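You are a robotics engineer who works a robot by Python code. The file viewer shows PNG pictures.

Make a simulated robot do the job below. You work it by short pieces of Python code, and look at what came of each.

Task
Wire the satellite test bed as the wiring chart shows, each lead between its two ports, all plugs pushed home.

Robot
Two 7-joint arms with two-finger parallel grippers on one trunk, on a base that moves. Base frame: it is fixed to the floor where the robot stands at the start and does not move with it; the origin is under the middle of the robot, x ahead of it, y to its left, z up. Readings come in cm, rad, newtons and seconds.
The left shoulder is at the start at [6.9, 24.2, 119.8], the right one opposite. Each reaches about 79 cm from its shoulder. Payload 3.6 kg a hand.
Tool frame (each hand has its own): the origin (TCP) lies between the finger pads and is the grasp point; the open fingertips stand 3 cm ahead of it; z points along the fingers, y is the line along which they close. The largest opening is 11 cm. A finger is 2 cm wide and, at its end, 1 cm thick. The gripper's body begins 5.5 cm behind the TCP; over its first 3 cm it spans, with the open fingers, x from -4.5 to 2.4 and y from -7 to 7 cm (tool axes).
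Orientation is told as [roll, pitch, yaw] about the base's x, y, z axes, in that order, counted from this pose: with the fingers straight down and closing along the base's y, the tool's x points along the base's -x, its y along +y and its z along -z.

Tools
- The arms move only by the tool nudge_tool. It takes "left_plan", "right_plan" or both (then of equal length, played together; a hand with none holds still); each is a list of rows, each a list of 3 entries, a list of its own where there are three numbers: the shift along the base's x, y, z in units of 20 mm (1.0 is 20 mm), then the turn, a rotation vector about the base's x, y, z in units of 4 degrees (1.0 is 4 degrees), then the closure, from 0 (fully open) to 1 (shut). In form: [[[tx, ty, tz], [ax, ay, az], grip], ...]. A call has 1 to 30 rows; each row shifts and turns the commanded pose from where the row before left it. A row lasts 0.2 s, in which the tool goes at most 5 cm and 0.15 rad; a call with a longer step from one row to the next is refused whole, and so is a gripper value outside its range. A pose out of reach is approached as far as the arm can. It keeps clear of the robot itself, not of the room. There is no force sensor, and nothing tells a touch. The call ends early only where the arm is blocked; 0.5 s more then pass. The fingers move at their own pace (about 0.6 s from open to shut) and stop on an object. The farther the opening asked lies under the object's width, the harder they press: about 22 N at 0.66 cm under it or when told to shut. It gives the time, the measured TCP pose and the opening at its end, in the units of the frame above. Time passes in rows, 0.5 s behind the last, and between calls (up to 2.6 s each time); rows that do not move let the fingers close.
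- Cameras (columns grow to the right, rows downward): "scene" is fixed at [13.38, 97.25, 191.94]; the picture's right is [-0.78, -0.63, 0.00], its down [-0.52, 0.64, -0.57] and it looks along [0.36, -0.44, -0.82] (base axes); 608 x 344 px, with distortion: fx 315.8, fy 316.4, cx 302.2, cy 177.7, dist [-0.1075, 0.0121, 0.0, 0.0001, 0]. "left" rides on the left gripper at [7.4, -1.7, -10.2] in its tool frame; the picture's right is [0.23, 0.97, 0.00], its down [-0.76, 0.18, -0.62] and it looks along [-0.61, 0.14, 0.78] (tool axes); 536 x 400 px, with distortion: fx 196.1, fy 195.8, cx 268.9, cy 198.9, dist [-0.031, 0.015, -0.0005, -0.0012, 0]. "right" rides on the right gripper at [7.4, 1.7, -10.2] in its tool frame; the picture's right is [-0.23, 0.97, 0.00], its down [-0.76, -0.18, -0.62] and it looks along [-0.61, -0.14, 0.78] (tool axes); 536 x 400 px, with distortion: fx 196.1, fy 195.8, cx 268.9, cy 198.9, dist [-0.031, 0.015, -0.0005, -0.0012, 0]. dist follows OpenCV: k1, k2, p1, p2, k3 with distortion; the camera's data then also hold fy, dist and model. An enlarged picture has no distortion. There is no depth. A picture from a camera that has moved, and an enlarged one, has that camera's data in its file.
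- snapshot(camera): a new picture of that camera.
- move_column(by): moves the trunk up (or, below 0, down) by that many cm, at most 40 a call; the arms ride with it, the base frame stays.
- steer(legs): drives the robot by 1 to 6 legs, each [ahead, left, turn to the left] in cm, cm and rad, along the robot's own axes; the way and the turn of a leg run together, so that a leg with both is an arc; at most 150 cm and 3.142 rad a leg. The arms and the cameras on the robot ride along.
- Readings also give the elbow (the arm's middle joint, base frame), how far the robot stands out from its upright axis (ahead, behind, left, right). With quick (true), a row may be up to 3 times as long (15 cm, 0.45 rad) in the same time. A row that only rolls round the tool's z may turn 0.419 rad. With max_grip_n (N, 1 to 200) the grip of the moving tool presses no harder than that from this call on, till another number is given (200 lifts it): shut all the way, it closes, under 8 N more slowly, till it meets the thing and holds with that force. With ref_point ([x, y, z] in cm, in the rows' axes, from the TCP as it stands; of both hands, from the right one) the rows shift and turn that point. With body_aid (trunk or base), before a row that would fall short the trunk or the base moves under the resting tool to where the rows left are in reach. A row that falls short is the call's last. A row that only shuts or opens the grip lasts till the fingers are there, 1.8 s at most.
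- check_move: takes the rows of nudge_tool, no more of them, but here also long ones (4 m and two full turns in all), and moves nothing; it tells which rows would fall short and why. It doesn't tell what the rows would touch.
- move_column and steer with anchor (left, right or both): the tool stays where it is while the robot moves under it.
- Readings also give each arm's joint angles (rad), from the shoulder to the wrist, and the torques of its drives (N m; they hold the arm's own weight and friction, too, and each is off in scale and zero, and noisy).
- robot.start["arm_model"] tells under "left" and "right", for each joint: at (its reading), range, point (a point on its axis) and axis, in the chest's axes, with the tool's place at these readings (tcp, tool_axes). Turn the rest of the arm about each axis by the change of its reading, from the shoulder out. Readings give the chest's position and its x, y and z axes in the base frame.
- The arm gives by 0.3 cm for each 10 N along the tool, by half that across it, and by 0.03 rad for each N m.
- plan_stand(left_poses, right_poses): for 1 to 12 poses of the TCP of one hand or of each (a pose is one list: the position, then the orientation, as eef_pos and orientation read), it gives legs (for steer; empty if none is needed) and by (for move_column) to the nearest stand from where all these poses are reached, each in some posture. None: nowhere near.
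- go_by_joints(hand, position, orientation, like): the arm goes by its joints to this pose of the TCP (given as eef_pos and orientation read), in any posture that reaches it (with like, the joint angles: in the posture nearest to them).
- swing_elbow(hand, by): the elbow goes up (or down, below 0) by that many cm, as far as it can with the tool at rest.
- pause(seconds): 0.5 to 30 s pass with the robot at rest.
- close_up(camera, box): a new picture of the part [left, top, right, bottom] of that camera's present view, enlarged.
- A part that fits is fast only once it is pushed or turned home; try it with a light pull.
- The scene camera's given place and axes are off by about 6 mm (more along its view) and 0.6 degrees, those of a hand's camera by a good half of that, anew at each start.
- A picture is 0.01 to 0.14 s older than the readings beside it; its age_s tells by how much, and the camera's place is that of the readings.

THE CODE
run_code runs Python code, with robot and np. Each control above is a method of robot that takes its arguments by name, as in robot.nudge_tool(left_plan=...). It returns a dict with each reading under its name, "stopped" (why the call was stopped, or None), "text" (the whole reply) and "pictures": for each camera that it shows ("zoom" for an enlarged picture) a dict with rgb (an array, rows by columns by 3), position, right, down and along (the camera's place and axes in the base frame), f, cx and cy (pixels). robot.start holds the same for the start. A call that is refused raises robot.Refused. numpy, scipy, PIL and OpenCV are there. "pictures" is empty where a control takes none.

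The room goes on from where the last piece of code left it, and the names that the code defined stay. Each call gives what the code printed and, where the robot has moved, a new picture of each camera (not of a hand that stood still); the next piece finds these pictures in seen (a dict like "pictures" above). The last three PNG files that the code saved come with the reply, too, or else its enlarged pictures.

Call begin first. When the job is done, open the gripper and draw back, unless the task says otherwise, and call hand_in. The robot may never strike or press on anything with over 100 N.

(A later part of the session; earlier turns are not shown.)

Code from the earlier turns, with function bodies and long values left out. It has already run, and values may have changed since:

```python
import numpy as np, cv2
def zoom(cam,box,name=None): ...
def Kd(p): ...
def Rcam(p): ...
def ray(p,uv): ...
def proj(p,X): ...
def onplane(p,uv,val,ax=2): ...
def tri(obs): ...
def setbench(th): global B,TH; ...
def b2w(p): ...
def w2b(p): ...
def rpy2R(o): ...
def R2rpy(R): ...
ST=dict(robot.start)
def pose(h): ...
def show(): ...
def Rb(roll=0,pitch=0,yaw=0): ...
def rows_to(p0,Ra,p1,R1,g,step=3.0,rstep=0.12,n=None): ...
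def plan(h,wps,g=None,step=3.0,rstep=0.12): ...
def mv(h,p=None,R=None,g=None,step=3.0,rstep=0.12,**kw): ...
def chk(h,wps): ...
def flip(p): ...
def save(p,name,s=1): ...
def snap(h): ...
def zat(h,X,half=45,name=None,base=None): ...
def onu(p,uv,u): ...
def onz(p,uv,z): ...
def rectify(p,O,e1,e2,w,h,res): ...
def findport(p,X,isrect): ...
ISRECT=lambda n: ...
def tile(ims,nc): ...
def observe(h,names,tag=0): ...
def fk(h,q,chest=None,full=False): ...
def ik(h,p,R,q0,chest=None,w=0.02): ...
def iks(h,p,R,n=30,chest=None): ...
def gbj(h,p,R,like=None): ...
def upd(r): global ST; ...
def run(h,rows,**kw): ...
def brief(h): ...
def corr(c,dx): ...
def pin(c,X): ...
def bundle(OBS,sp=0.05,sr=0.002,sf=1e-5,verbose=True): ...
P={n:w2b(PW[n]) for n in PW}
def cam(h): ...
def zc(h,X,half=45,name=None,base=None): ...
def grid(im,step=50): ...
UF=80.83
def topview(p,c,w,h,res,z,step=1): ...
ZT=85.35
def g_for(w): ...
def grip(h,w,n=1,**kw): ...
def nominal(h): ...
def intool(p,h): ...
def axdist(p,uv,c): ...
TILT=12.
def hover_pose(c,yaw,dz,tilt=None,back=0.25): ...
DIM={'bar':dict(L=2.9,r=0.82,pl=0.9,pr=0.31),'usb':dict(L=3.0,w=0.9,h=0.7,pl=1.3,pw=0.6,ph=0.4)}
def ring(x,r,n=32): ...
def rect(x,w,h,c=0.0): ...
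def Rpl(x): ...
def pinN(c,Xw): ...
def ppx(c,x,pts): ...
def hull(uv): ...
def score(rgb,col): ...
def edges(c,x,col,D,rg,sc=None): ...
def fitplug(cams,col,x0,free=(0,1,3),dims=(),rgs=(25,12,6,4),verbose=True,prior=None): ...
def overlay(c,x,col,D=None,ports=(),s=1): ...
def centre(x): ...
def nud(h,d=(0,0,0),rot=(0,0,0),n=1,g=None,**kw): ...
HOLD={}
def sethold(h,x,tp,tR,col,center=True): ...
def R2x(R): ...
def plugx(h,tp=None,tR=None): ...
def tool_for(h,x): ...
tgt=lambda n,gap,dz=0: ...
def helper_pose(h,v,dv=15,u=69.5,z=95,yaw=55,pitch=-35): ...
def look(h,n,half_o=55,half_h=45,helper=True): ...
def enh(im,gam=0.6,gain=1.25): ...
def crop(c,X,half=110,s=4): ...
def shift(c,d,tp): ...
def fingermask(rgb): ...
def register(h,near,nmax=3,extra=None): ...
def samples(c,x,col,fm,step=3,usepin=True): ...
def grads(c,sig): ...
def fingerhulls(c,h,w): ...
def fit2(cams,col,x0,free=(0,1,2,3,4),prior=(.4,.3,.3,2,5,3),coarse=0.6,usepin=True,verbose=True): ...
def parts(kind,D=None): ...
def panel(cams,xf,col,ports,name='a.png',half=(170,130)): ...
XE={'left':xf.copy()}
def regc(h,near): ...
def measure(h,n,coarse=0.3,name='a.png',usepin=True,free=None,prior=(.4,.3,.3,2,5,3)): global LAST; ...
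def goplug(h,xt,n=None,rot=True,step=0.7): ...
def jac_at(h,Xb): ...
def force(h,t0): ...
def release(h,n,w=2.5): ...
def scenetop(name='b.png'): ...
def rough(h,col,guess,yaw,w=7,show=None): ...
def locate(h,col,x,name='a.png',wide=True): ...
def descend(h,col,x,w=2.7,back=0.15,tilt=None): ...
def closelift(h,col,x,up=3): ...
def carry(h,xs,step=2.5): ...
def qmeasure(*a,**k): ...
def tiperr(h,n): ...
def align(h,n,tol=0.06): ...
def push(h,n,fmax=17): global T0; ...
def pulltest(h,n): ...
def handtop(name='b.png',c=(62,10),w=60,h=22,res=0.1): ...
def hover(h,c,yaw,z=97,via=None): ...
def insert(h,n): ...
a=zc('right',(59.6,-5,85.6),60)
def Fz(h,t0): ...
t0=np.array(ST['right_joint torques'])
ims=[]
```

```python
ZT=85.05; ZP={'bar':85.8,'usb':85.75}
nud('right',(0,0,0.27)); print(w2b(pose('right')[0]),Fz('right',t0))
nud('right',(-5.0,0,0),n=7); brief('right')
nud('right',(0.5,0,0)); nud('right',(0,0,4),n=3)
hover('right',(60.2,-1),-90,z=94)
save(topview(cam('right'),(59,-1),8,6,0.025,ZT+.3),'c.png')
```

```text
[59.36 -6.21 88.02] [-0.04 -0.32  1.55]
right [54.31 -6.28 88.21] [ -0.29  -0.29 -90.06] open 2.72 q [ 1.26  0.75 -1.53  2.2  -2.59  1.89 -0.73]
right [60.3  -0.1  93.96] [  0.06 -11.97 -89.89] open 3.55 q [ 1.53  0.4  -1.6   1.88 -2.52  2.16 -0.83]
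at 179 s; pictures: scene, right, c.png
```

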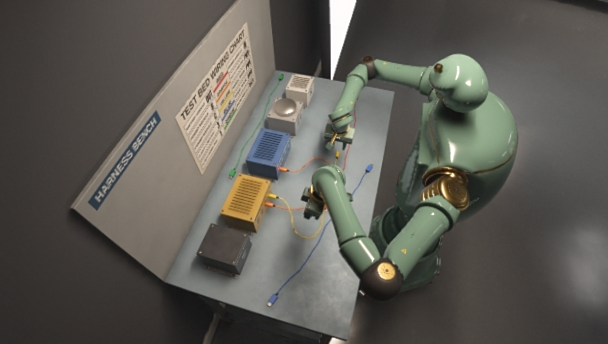

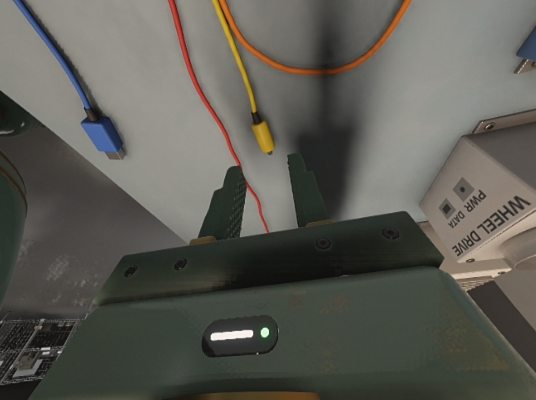

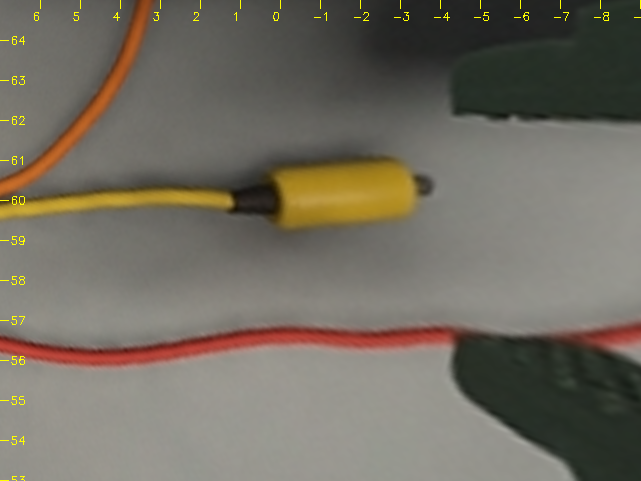

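```python
def hover_pose(c,yaw,dz,tilt=None,back=0.25):
    tilt=TILT if tilt is None else tilt
    R=Rb(0,-tilt,yaw); Rl=B.T@R; a=np.array([np.cos(np.radians(yaw)),np.sin(np.radians(yaw)),0])
    tip=np.array([c[0],c[1],ZT+0.25+0.9*np.sin(np.radians(tilt))+dz])-a*back
    return tip-3*Rl[:,2],R
x=rough('right','yellow',(60.2,-1),-87)
x,Z=locate('right','yellow',x,None)
x,Z=descend('right','yellow',x,back=0.25)
closelift('right','yellow',x)
assert 1.2<ST['right_opening']<1.5
carry('right',[[63,-5,93,-60,0,0],[72,-10,93,0,0,0],tgt('wdP',3.0,0.5)])
def helper(h,n,yaws=(55,50,45,40,35),via=True):
    s=1 if h=='right' else -1
    for yaw in yaws:
        hp,hR=helper_pose(h,P[n][1],yaw=yaw,dv=15-(55-yaw)*.1,u=69.5-(55-yaw)*.1)
        wps=([(hp+[-3,-8*s,6],Rb(0,-25,20*s))] if via else [])+[(hp,hR)]
        r=robot.check_move(**{h+'_plan':plan(h,wps,step=6,rstep=0.2)})
        if 'every row is in reach' in r['text']:
            run(h,plan(h,wps,g=0)); brief(h); return
    print(r['text']); raise SystemExit
helper('left','wdP')
XE['right']=plugx('right')
xf=measure('right','wdP',coarse=0.6,name='c.png')
```

```text
rough [60.25 -1.37] -85.3 area 5.102500000000001
yellow fit2 [ 60.39  -2.53  85.8  -85.08   0.     0.  ] d [0.03 0.02 0.   1.65 0.   0.  ] n [231] med 0.48
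yellow fit2 [ 60.38  -2.45  85.8  -85.03   0.     0.  ] d [-0.01  0.08  0.    0.05  0.    0.  ] n [244] med 0.54
yellow fit2 [ 60.3   -2.69  85.8  -85.02   0.     0.  ] d [-0.08 -0.23  0.    0.02  0.    0.  ] n [247] med 0.73
right [60.19 -0.01 88.39] [  0.   -11.8  -85.07] open 2.77 q [ 1.46  0.38 -1.69  1.84 -2.55  2.   -0.83]
want [60.09 -0.32 88.42] -85.0 err [ 0.09  0.31 -0.03]
hold [-2.09  0.    3.08] axis [-0.98  0.    0.2 ] tilt 11.8
opening 1.36
right [60.17  0.06 91.45] [ -0.06 -11.8  -84.56] open 1.36 q [ 1.52  0.39 -1.68  1.88 -2.5   2.04 -0.84]
right [ 75.21 -11.28  92.37] [  0.34 -11.57  -0.39] open 1.38 q [ 1.67  0.65 -1.8   1.57 -2.17  1.42 -2.56]
plug [ 77.87 -11.28  89.77  -0.32  -0.23   0.34]
left [69.67  3.95 94.85] [  0.   -35.24 -55.22] open 10.96 q [ 1.64  0.32 -1.78  1.71 -2.27  0.95 -2.77]
 reg right ['fc3', 'fc2'] [ 0.03 -0.03 -0.01] res [-0.  -0.   0.1 -0. ]
 reg left ['wdP', 'wdD', 'fc2'] [0.08 0.03 0.17] res [ 0.7  0.1 -0.9 -0.4 -0.1 -0.1]
yellow fit2 [ 77.63 -11.36  89.74  -0.44  -0.51   0.28] d [-0.19 -0.06  0.02 -0.05 -0.28  0.  ] n [141, 91] med 0.75
 tip - port [-2.3  -0.19  0.58] gap 3.2 angles [-0.44 -0.51  0.28] open 1.38
at 191 s; pictures: scene, right, left, a.png, b.png, c.png
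```

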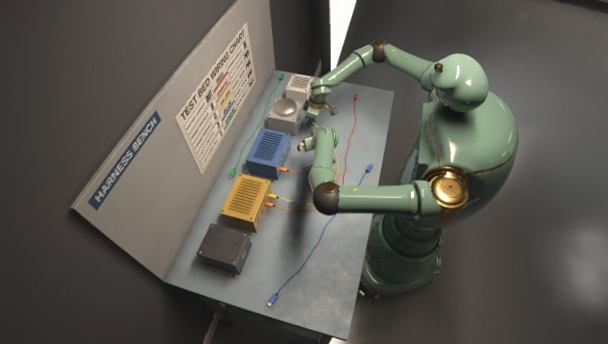

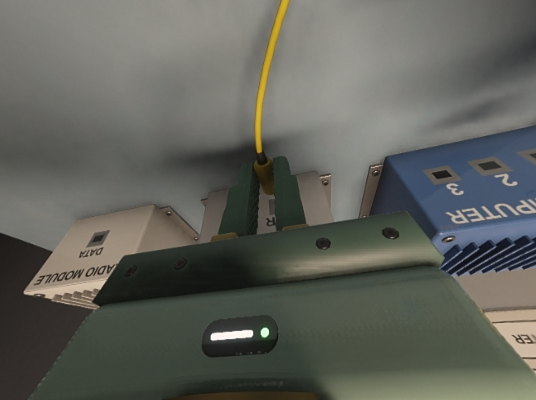

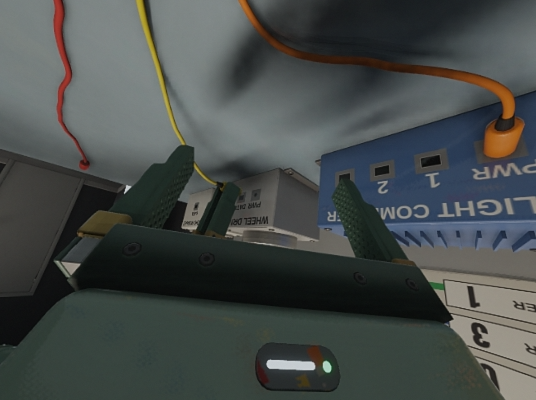

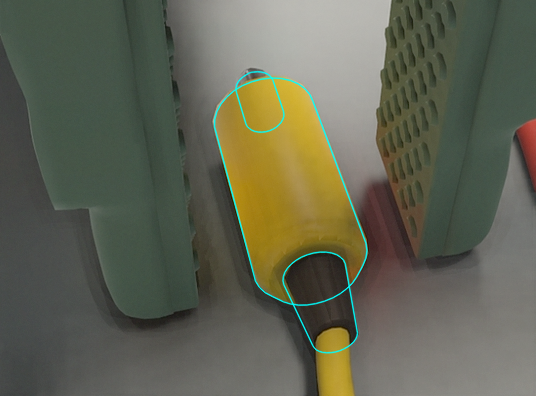

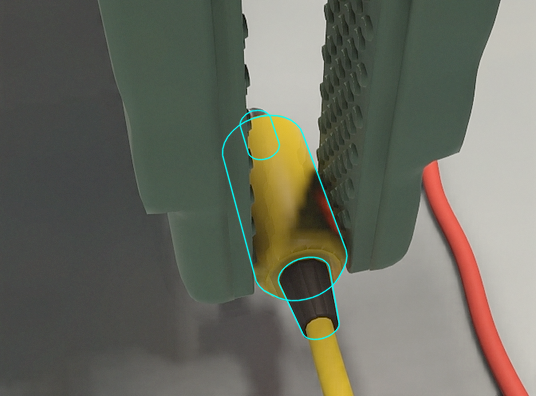

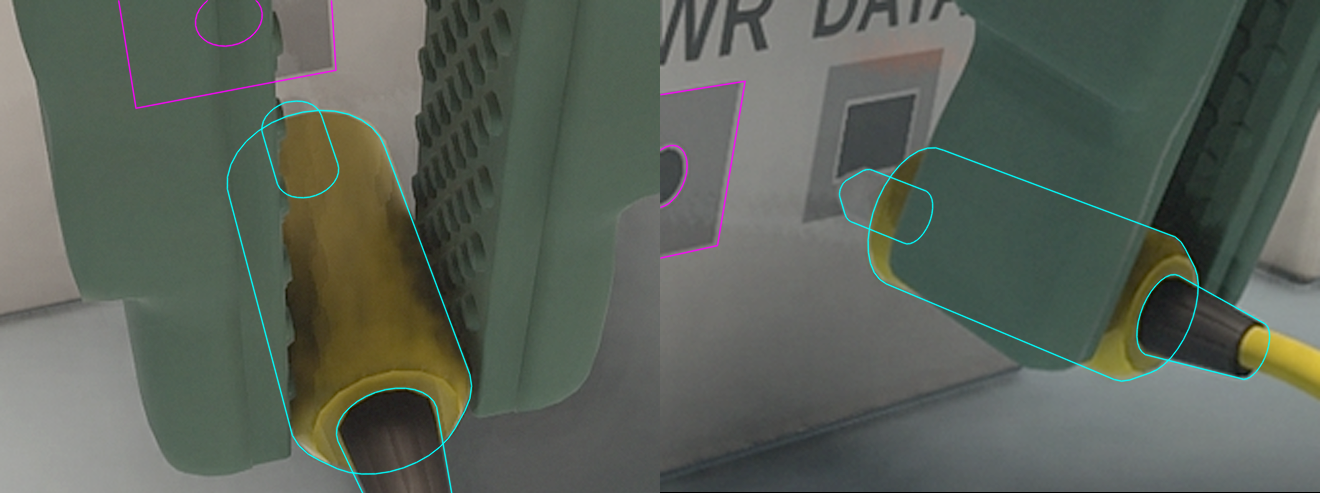

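```python
ok=insert('right','wdP')
```

```text
tip - port [-0.31  0.24  0.  ] gap 1.21 angles [-0.44 -0.51  0.28] open 1.38 | [113, 54] med 1.0
 tip - port [-0.24 -0.22 -0.07] gap 1.14 angles [-0.52 -0.33  0.28] open 1.38 | [144, 74] med 0.78
 tip - port [-0.2  -0.08 -0.04] gap 1.1 angles [-0.56 -0.19  0.28] open 1.38 | [150, 75] med 0.75
 tip - port [-0.19  0.02 -0.01] gap 1.09 angles [-0.69 -0.33  0.28] open 1.38 | [147, 73] med 0.69
aligned True
F 4.2  tip - port [ 0.26 -0.04 -0.03] gap 0.64 angles [-0.73 -0.5   0.28] open 1.38 | [145, 65] med 0.75
F 9.1  tip - port [ 0.47 -0.03 -0.01] gap 0.43 angles [-0.75 -0.46  0.28] open 1.38 | [143, 63] med 0.75
F 11.5  tip - port [ 0.94 -0.04 -0.04] gap -0.04 angles [-0.79 -0.84  0.28] open 1.38 | [148, 59] med 0.75
F 15.5  tip - port [ 0.96 -0.1  -0.06] gap -0.06 angles [-0.8  -1.07  0.28] open 1.38 | [152, 59] med 0.75
home True
pull F -2.2  tip - port [ 0.93 -0.06 -0.05] gap -0.03 angles [-0.76 -0.62  0.28] open 1.38 | [150, 59] med 0.75
holds True
at 199 s; pictures: scene, right, a.png
```

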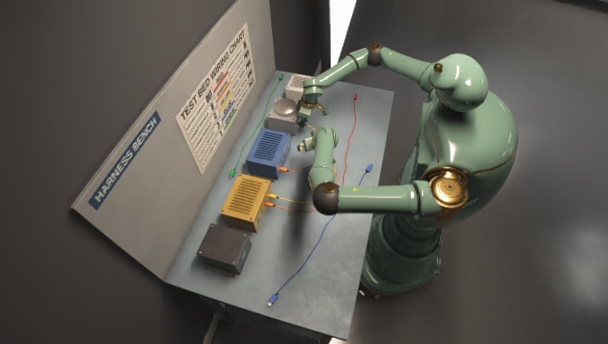

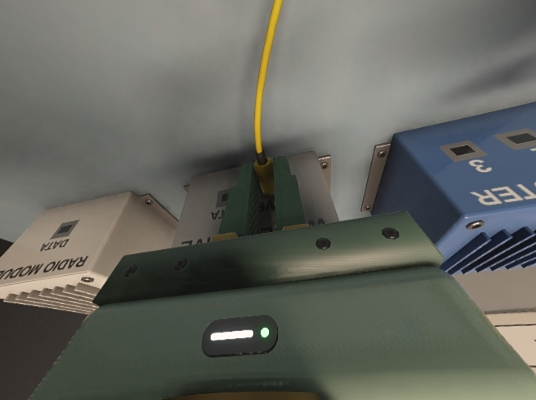

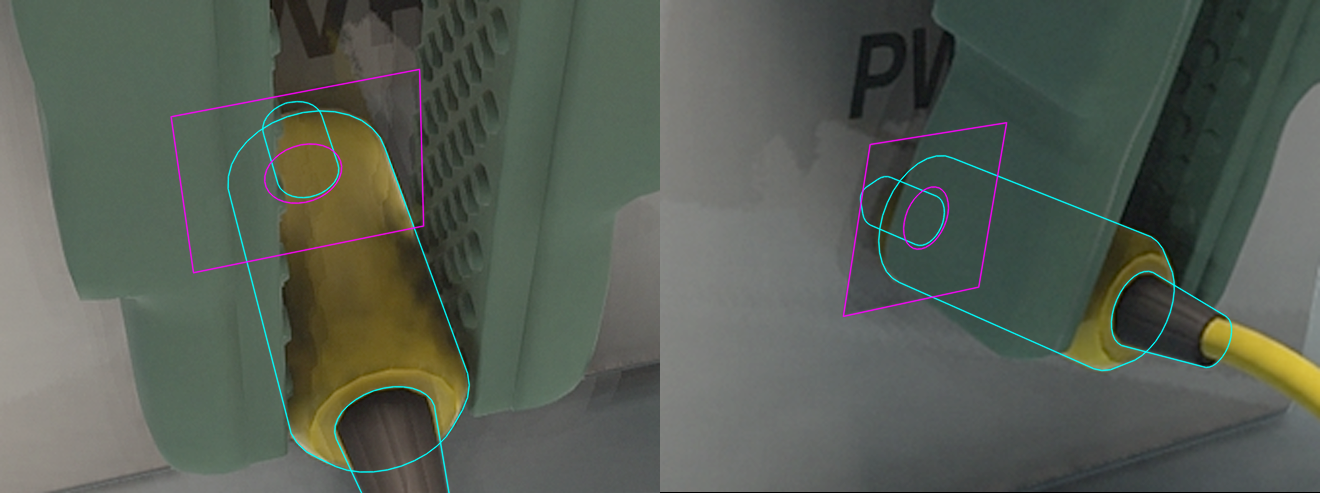

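```python
release('right','wdP',2.4); qmeasure('right','wdP',usepin=False,name='a.png',coarse=0.2)
mv('left',(56,34,108),Rb(0,-8,0))
mv('right',(56,-14,108),Rb(0,-8,0))
handtop(c=(62,10),w=60,h=21); scenetop('c.png')
```

```text
tip - port [ 0.92 -0.02  0.  ] gap -0.02 angles [-0.76 -0.6   0.28] open 2.35 | [160, 129] med 0.5
at 206 s; pictures: scene, right, left, a.png, b.png, c.png
```

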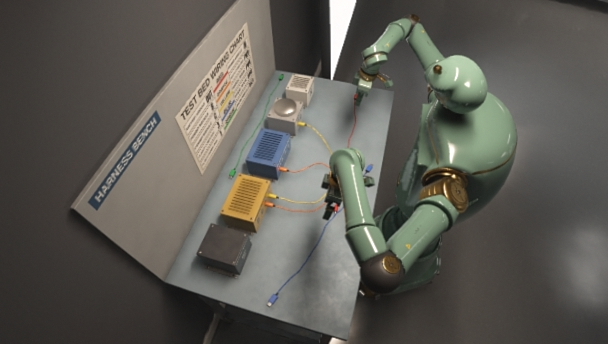

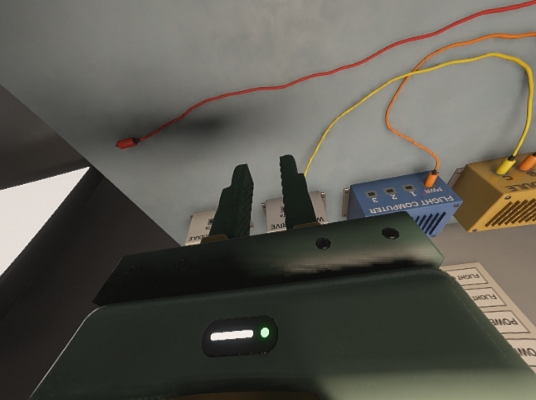

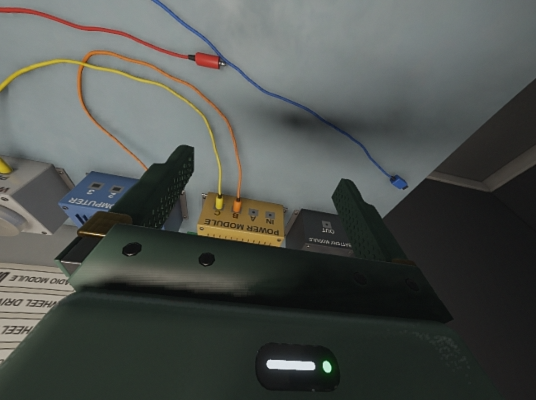

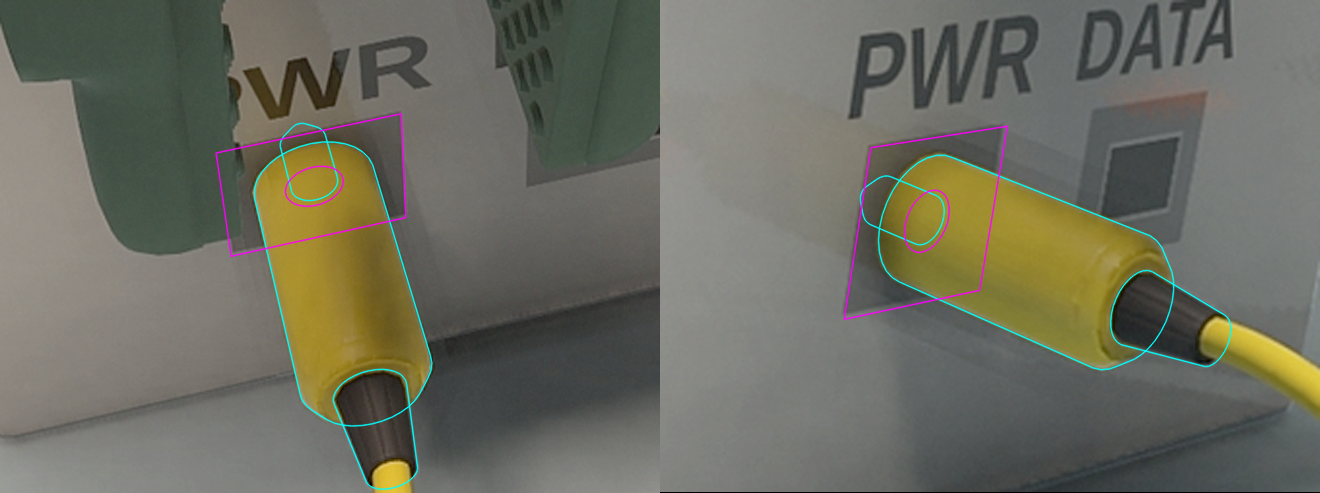

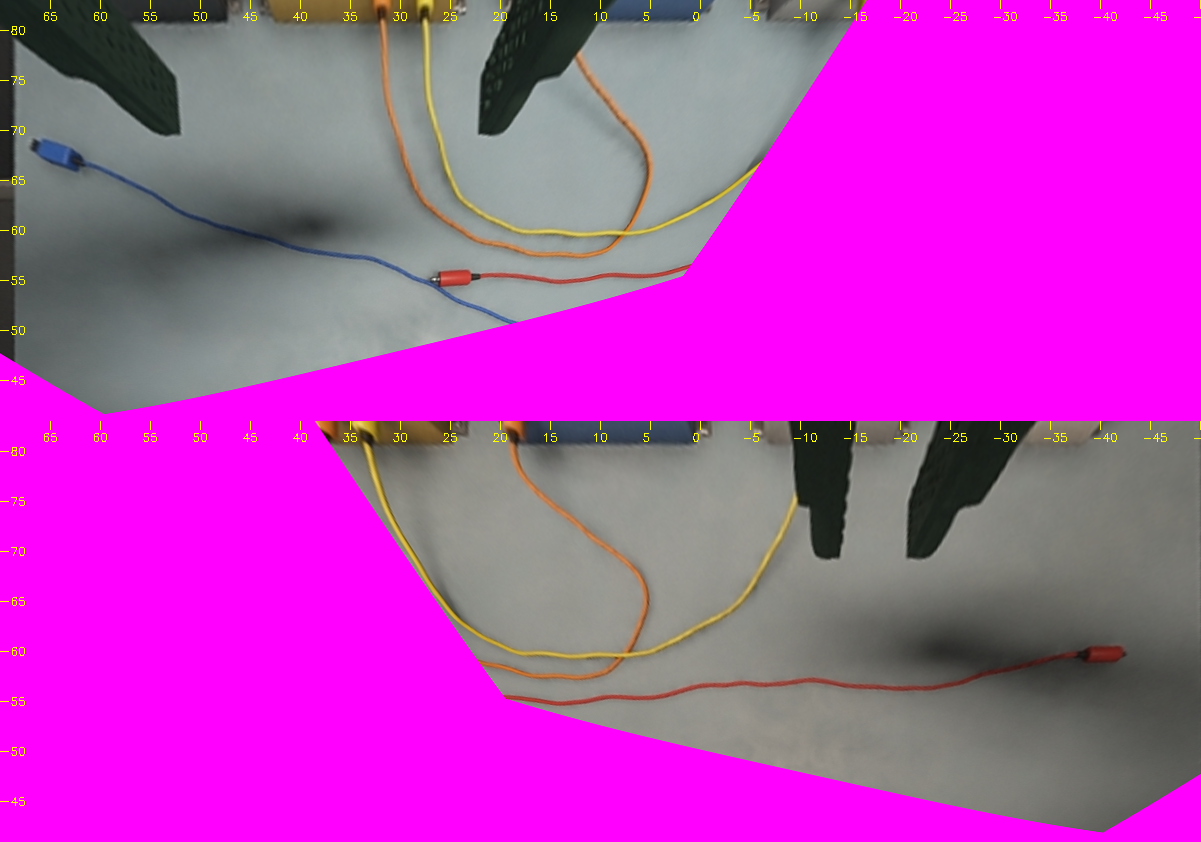

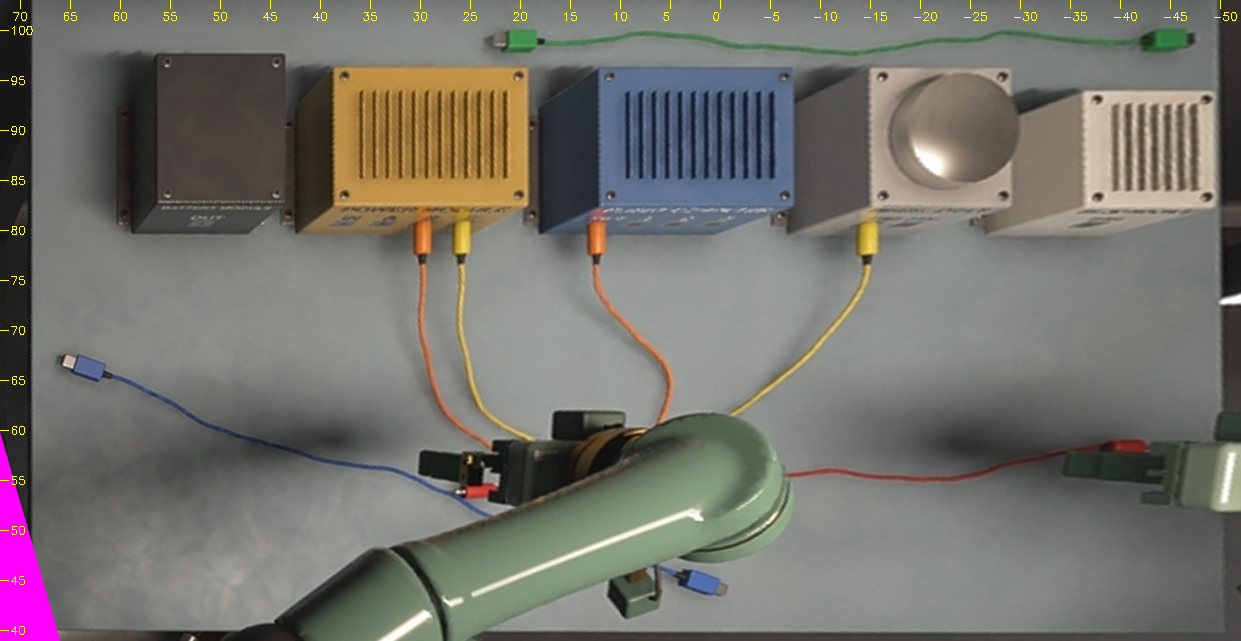

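```python
hover('left',(67.6,64),70,z=97)
x=rough('left','blue',(67.6,64),70)
Za=zc('left',centre(x),45)
mv('left',(65,58,96),Rb(0,-15,30)); Zb=zc('left',centre(x),45)
x[2]=85.7
xb,D=fitplug([Za,Zb],'blue',x,free=(0,1,2,3),dims=('L','w','h'))
save(tile([overlay(dict(Za,rgb=enh(Za['rgb'])),xb,'blue',D),overlay(dict(Zb,rgb=enh(Zb['rgb'])),xb,'blue',D)],2),'a.png')
```

```text
left [67.1  63.31 97.1 ] [ -0.29 -11.46  70.43] open 3.52 q [ 1.86  1.27 -1.91  1.48 -2.2   1.62 -2.17]
rough [67.49 64.16] 71.6 area 5.907500000000001
blue fit [67.83 65.19 86.02 71.42  0.    0.  ] {'L': np.float64(2.895), 'w': np.float64(0.84), 'h': np.float64(0.806)} n 215 med 0.4
at 211 s; pictures: scene, left, a.png
```

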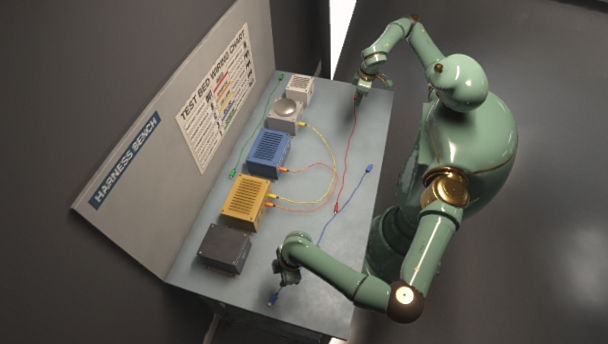

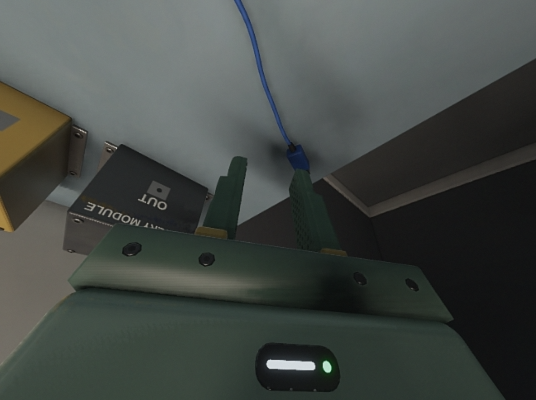

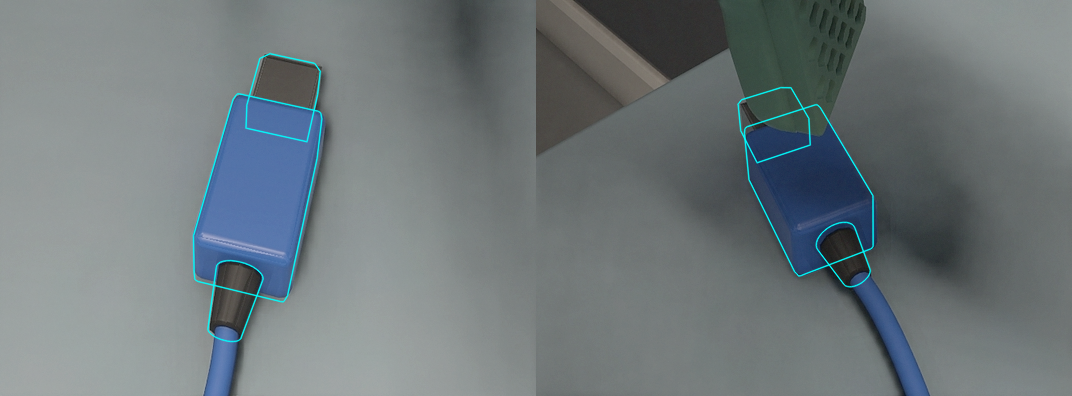

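```python
xb[2]=85.82
xb,D=fitplug([Za,Zb],'blue',xb,free=(0,1,3),dims=('L','w','h'),rgs=(12,6,4))
DIM['usb'].update(L=3.0,w=0.87,h=0.78,pl=1.35,pw=0.62,ph=0.42); ZP['usb']=85.82
x,Z=descend('left','blue',xb,w=3.0,back=0.2)
closelift('left','blue',x)
assert 1.4<ST['left_opening']<1.9
carry('left',[[60,64,95,80,0,0],[47,63.5,95,90,0,0],[47,62.5,88,90,0,0]])
scenetop('c.png')
```

```text
blue fit [67.88 65.23 85.82 70.34  0.    0.  ] {'L': np.float64(2.748), 'w': np.float64(0.845), 'h': np.float64(0.905)} n 203 med 0.72
blue fit2 [67.89 65.18 85.82 71.75  0.    0.  ] d [ 0.01 -0.05  0.    1.41  0.    0.  ] n [246] med 0.49
blue fit2 [67.84 65.33 85.82 71.22  0.    0.  ] d [-0.05  0.14  0.   -0.53  0.    0.  ] n [257] med 0.54
left [67.22 62.84 88.31] [  0.17 -12.15  71.63] open 3.02 q [ 1.71  1.2  -1.99  1.41 -2.11  1.34 -1.98]
want [67.09 63.13 88.42] 71.2 err [ 0.13 -0.29 -0.11]
hold [-1.97  0.    2.97] axis [-0.98  0.    0.21] tilt 12.15
opening 1.72
left [67.17 62.87 91.41] [  0.17 -12.15  71.63] open 1.72 q [ 1.79  1.23 -1.99  1.45 -2.14  1.44 -2.03]
left [46.91 60.12 90.48] [ -0.34 -12.2   89.97] open 1.72 q [ 1.86  1.84 -2.07  2.19 -2.52  1.66 -1.64]
plug [46.93 62.68 87.99 89.89  0.06 -0.34]
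at 218 s; pictures: scene, left, a.png, b.png, c.png
```

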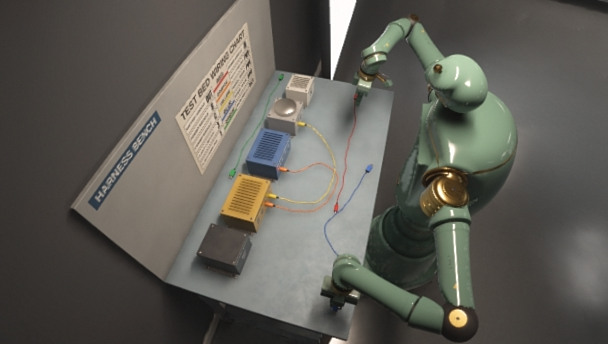

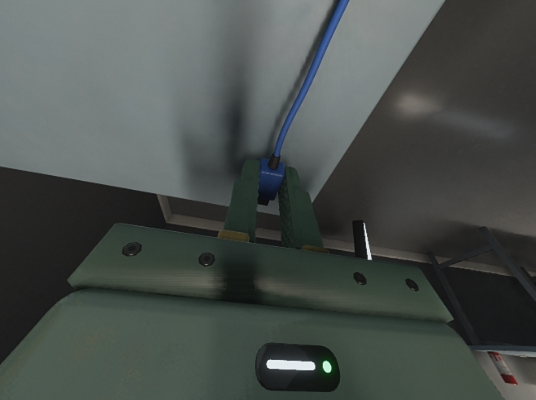

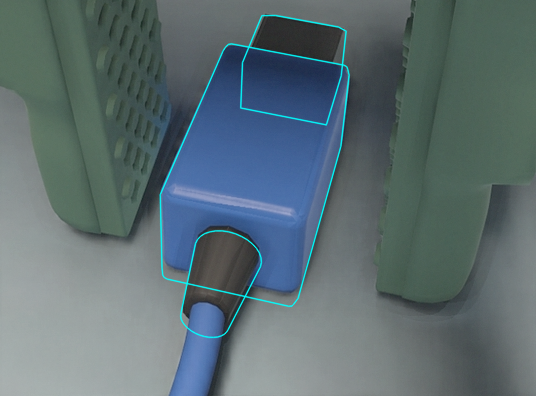

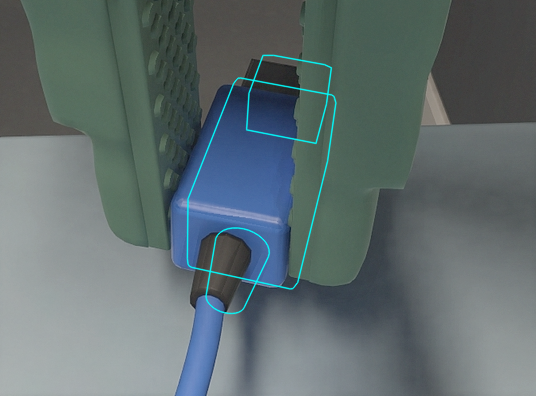

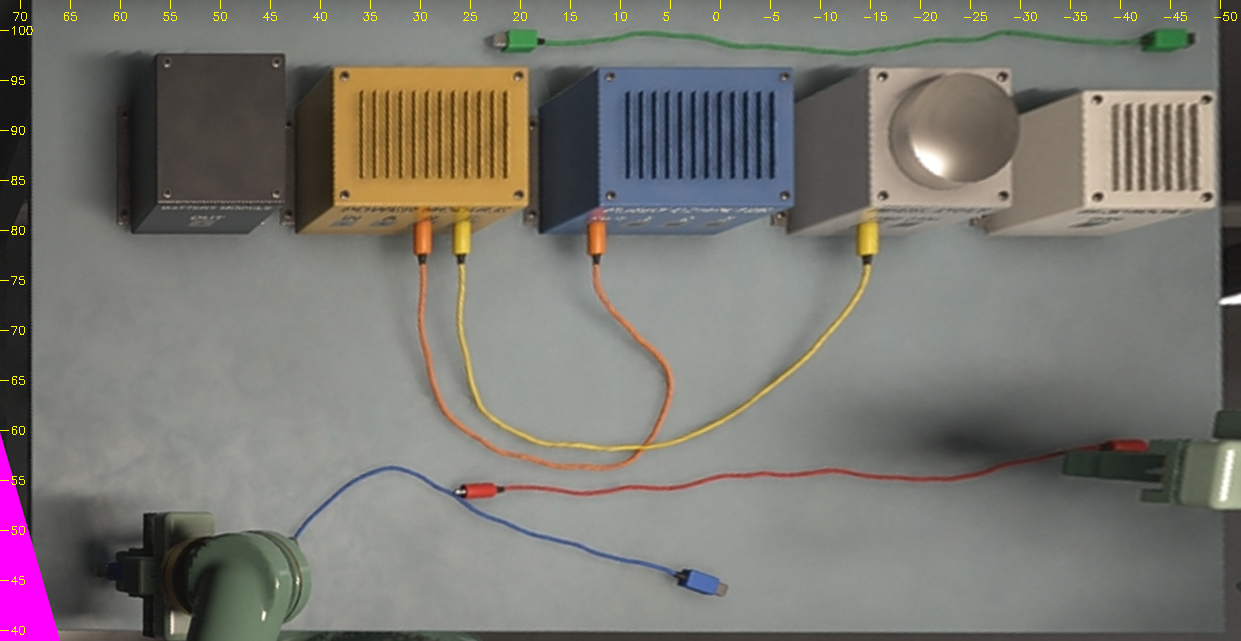

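```python
carry('left',[[46,61,100,90,0,0],[45.5,56,113,90,0,0],[45.5,51,121,90,0,0]],step=2.5)
scenetop('b.png')
```

```text
left [ 45.58  48.26 123.61] [ -0.06 -11.97  89.91] open 1.72 q [ 0.39  1.91  0.44  2.22 -2.17  2.7  -1.99]
plug [ 45.58  50.81 121.11  89.9   -0.17  -0.06]
at 222 s; pictures: scene, left, b.png
```

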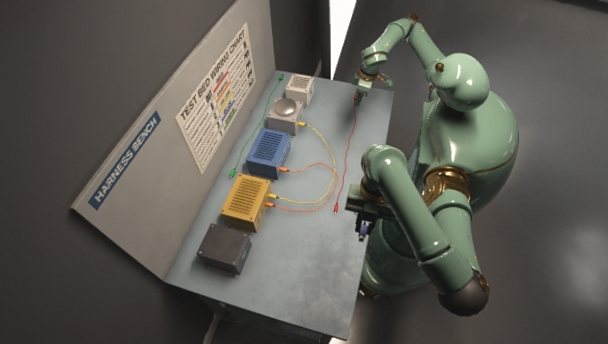

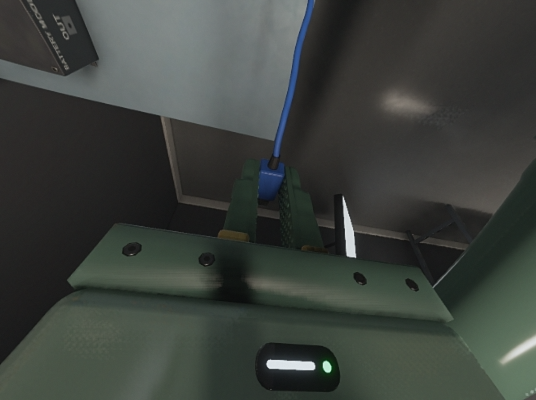

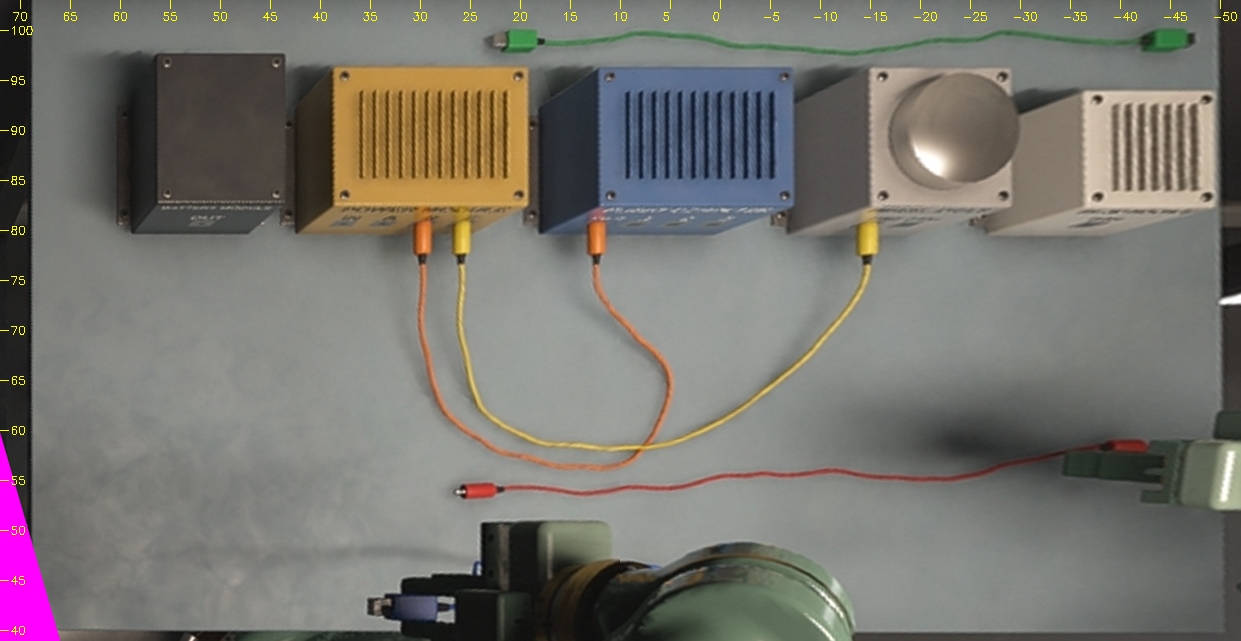

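```python
carry('left',[[46.5,58,111,90,0,0],[47,62.5,99,90,0,0],[47.5,64.5,87.5,90,0,0]],step=2)
scenetop('b.png'); show()
```

```text
left [47.41 61.96 89.78] [  0.11 -11.97  89.97] open 1.72 q [ 0.99  1.78 -1.38  2.09 -2.31  1.35 -1.49]
plug [47.41 64.51 87.28 89.99 -0.17  0.11]
left uvz [47.41 61.96 89.78] rpy(b) deg [  0.11 -11.97  89.97] open 1.72 elbow [ 22.79  64.32 122.88] q [ 0.99  1.78 -1.38  2.09 -2.31  1.35 -1.49]
right uvz [ 56.07 -14.14 108.23] rpy(b) deg [-0.06 -8.08  0.13] open 2.35 elbow [ 42.41 -40.74 125.98] q [ 2.06  1.05 -1.69  2.35 -2.05  1.88 -2.45]
t 226.8 base [18.61  9.12] 0.53 chest [ 23.64   9.02 120.22] trunk [-31.3, 45.0] out [40.8, 31.0, 61.3, 56.2]
at 227 s; pictures: scene, left, b.png
```

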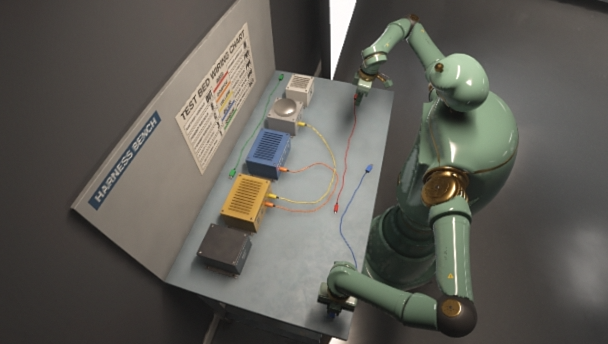

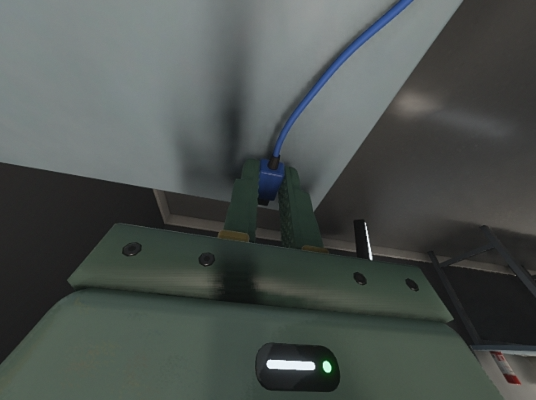

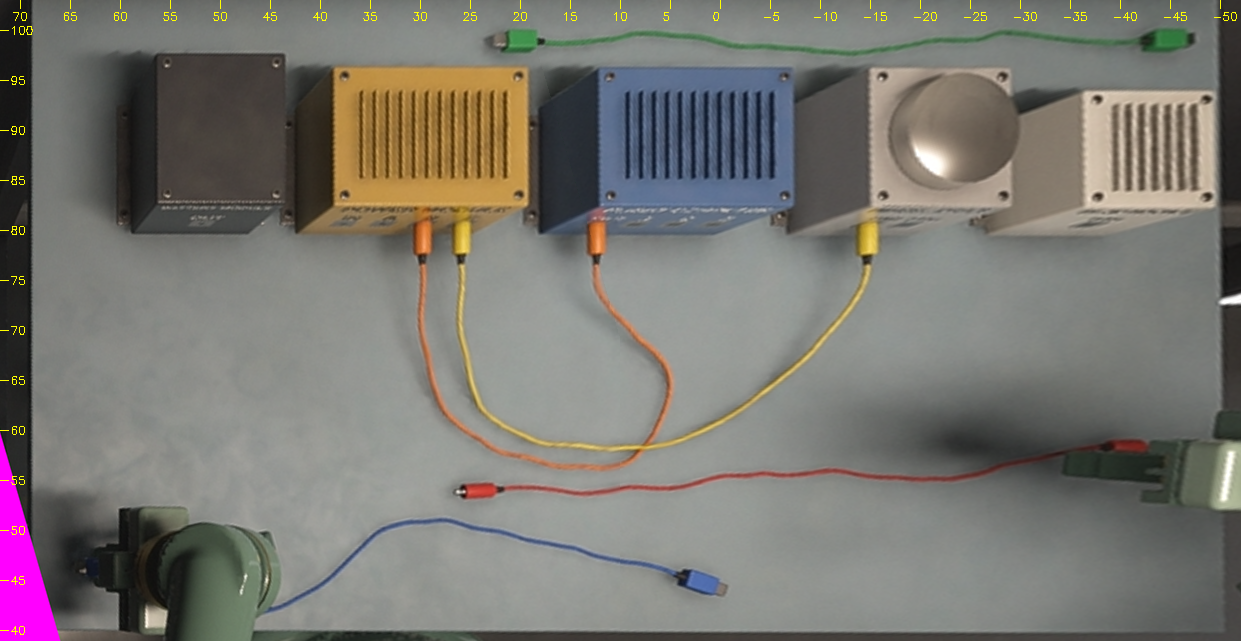

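```python
carry('left',[[52,65,87.3,75,0,0]],step=1)
carry('left',[[52,65,85.95,75,0,0]],step=0.5)
grip('left',3.2); nud('left',(0,0,6),n=4)
save(topview(cam('left'),(50,55),14,10,0.05,ZT+.3,2),'c.png')
mv('left',(54,50,104),Rb(0,-15,20)); brief('left')
hover('right',(59.5,-40.5),-88,z=96)
x=rough('right','red',(59.5,-40.5),-88)
x,Z=locate('right','red',x,None)
x,Z=descend('right','red',x,back=0.2)
closelift('right','red',x)
```

```text
left [51.33 62.55 89.88] [  0.17 -12.49  75.07] open 1.72 q [ 0.98  1.7  -1.31  2.   -2.31  1.36 -1.77]
plug [51.98 65.03 87.4  75.1   0.35  0.17]
left [51.39 62.61 88.48] [ -0.   -11.8   75.18] open 1.72 q [ 0.96  1.68 -1.33  1.98 -2.31  1.31 -1.75]
plug [52.04 65.06 85.97 75.18 -0.34 -0.  ]
left [ 54.09  49.95 104.49] [  0.11 -15.13  19.89] open 3.22 q [ 1.08  1.7  -0.86  2.36 -2.22  1.74 -2.63]
right [ 59.43 -39.69  95.93] [  0.11 -11.92 -87.54] open 3.44 q [ 1.83  1.44 -1.87  1.91 -2.37  1.79 -1.68]
rough [ 59.41 -39.9 ] -89.6 area 5.015000000000001
red fit2 [ 59.45 -41.2   85.8  -89.64   0.     0.  ] d [0.   0.01 0.   0.33 0.   0.  ] n [233] med 0.34
red fit2 [ 59.65 -41.36  85.8  -90.09   0.     0.  ] d [ 0.19 -0.16  0.   -0.45  0.    0.  ] n [237] med 0.64
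red fit2 [ 59.53 -41.13  85.8  -90.05   0.     0.  ] d [-0.12  0.22  0.    0.04  0.    0.  ] n [255] med 0.63
right [ 59.57 -39.02  88.55] [  0.29 -11.92 -90.4 ] open 2.68 q [ 1.64  1.36 -1.91  1.84 -2.34  1.54 -1.45]
want [ 59.53 -38.81  88.42] -90.0 err [ 0.04 -0.21  0.13]
hold [-1.5   0.    3.13] axis [-0.98  0.    0.21] tilt 11.92
opening 1.39
right [ 59.58 -38.94  91.6 ] [  0.29 -11.92 -90.29] open 1.39 q [ 1.7   1.4  -1.88  1.88 -2.35  1.65 -1.52]
at 241 s; pictures: scene, right, left, c.png, a.png, b.png
```

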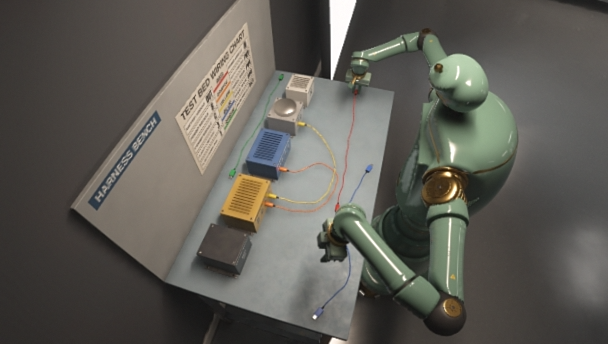

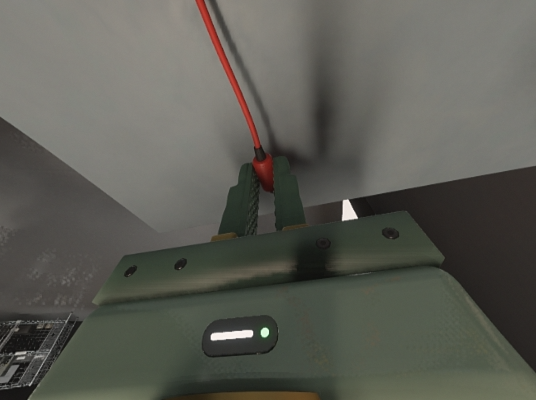

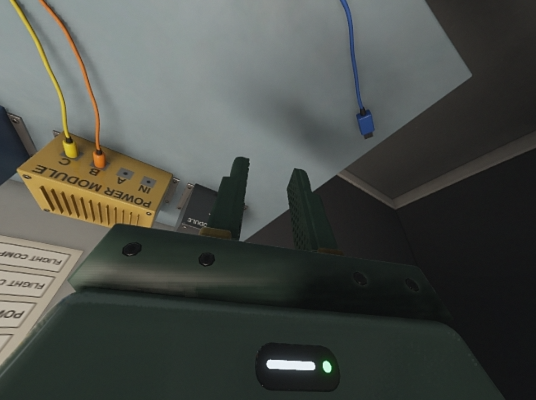

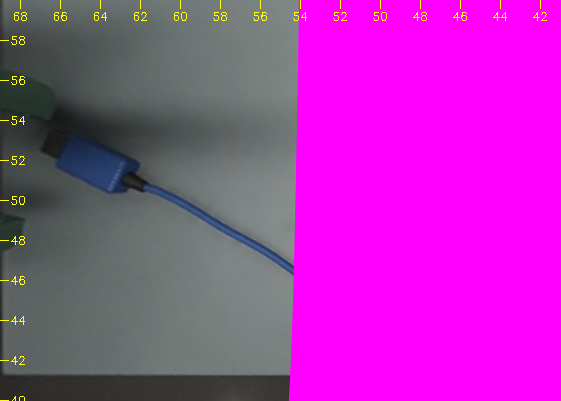

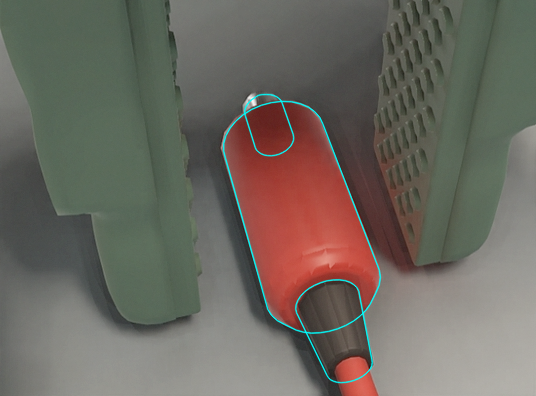

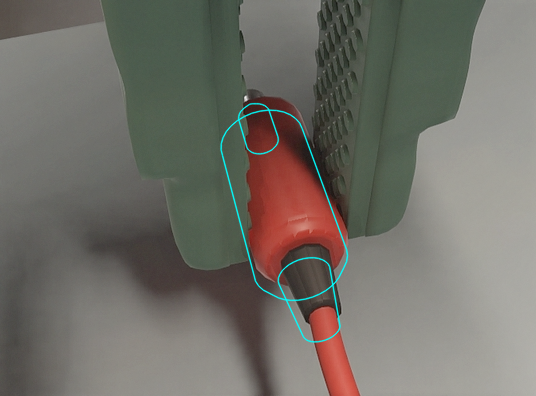

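```python
HOLD['right']['t'][0]-=0.22
carry('right',[[61,-35,97,-70,0,0],[65,-15,106,-10,0,0],[66,0,107,0,0,0]])
mv('left',(58,38,106),Rb(0,-15,0))
r=upd(robot.steer(legs=[[0,27,0]])); show()
carry('right',[[72,39,98,0,0,0],tgt('pwI',3.0,0.5)])
helper('left','pwI')
XE['right']=plugx('right')
xf=measure('right','pwI',coarse=0.6,name='c.png')
```

```text
right [ 63.56   0.08 109.66] [  0.  -11.8  -0.1] open 1.37 q [ 2.02  0.52 -1.65  1.97 -2.07  1.83 -2.27]
plug [ 65.89   0.08 106.95  -0.1   -0.12  -0.  ]
left uvz [ 57.71  64.69 106.06] rpy(b) deg [ -0.11 -15.01  -0.1 ] open 3.22 elbow [ 38.02  88.47 116.57] q [ 1.29  1.22 -0.93  2.37 -2.46  2.14 -2.82]
right uvz [ 63.56  26.93 109.58] rpy(b) deg [ -0.11 -11.92   0.01] open 1.37 elbow [ 52.83  -1.21 128.44] q [ 2.02  0.52 -1.66  1.97 -2.08  1.83 -2.27]
t 249.4 base [18.48 35.78] 0.18 chest [ 23.55  35.52 120.21] trunk [-31.5, 44.8] out [48.0, 31.0, 59.6, 43.1]
right [75.58 39.4  92.06] [ -0.17 -11.92   0.07] open 1.37 q [ 1.64 -0.04 -1.8   1.07 -2.15  1.49 -2.41]
plug [77.91 39.4  89.36  0.03 -0.   -0.17]
left [68.93 54.18 94.92] [  0.06 -34.72 -49.89] open 11.03 q [ 1.91  0.92 -2.16  1.98 -1.96  0.62 -3.02]
 reg right [] [0. 0. 0.] res []
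 reg left ['pwI'] [-0.05 -0.   -0.11] res [0.1 0.4]
red fit2 [77.8  39.37 89.39 -0.24 -0.81 -0.17] d [-0.11 -0.06  0.04 -0.33 -0.81  0.  ] n [152, 60] med 0.75
 tip - port [-2.13 -0.23  0.34] gap 3.03 angles [-0.24 -0.81 -0.17] open 1.37
at 255 s; pictures: scene, right, left, c.png
```

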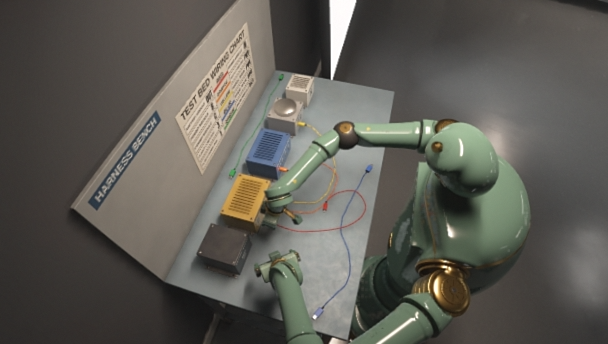

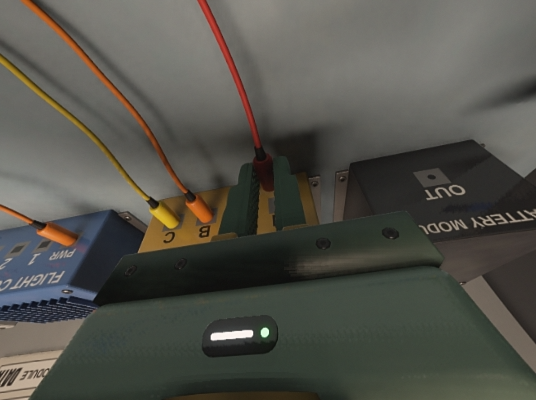

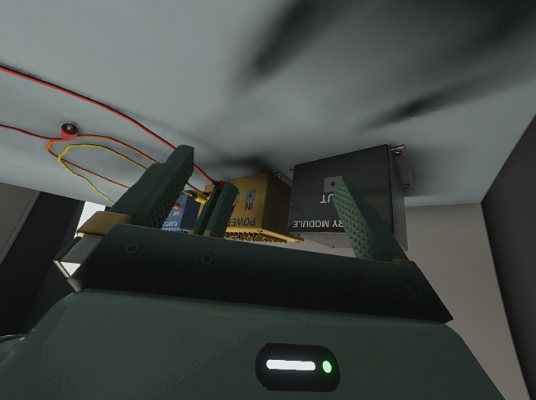

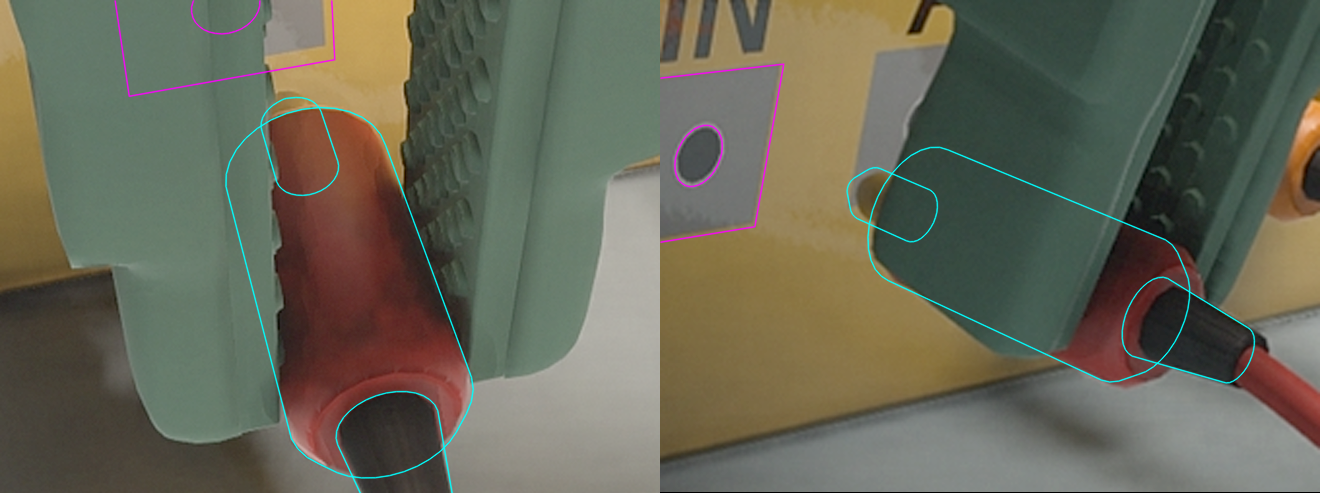

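```python
vs=[]
for h,ns in (('right',['bat','pwI','fc1','fc2']),('left',['bat','pwI','pwA'])):
    for n in ns:
        z=zc(h,P[n],45); q,sc,ar,vis=findport(z,P[n],ISRECT(n)); print(h,n,round(sc,2),round(ar,3),onu(z,q,UF)-P[n]); vs.append(enh(vis))
save(tile(vs,4),'a.png'); scenetop('b.png')
```

```text
right bat 0.66 0.321 [-0.02 -0.07  0.12]
right pwI 0.27 0.58 [ 0.04 -0.03  0.  ]
right fc1 0.77 1.126 [-0.    0.4   0.18]
right fc2 0.88 1.121 [-0.02  0.48  0.21]
left bat 0.68 0.324 [-0.02  0.02  0.14]
left pwI 0.73 0.317 [0.04 0.02 0.13]
left pwA 0.28 0.647 [ 0.02  0.17 -0.97]
at 255 s; pictures: a.png, b.png
```

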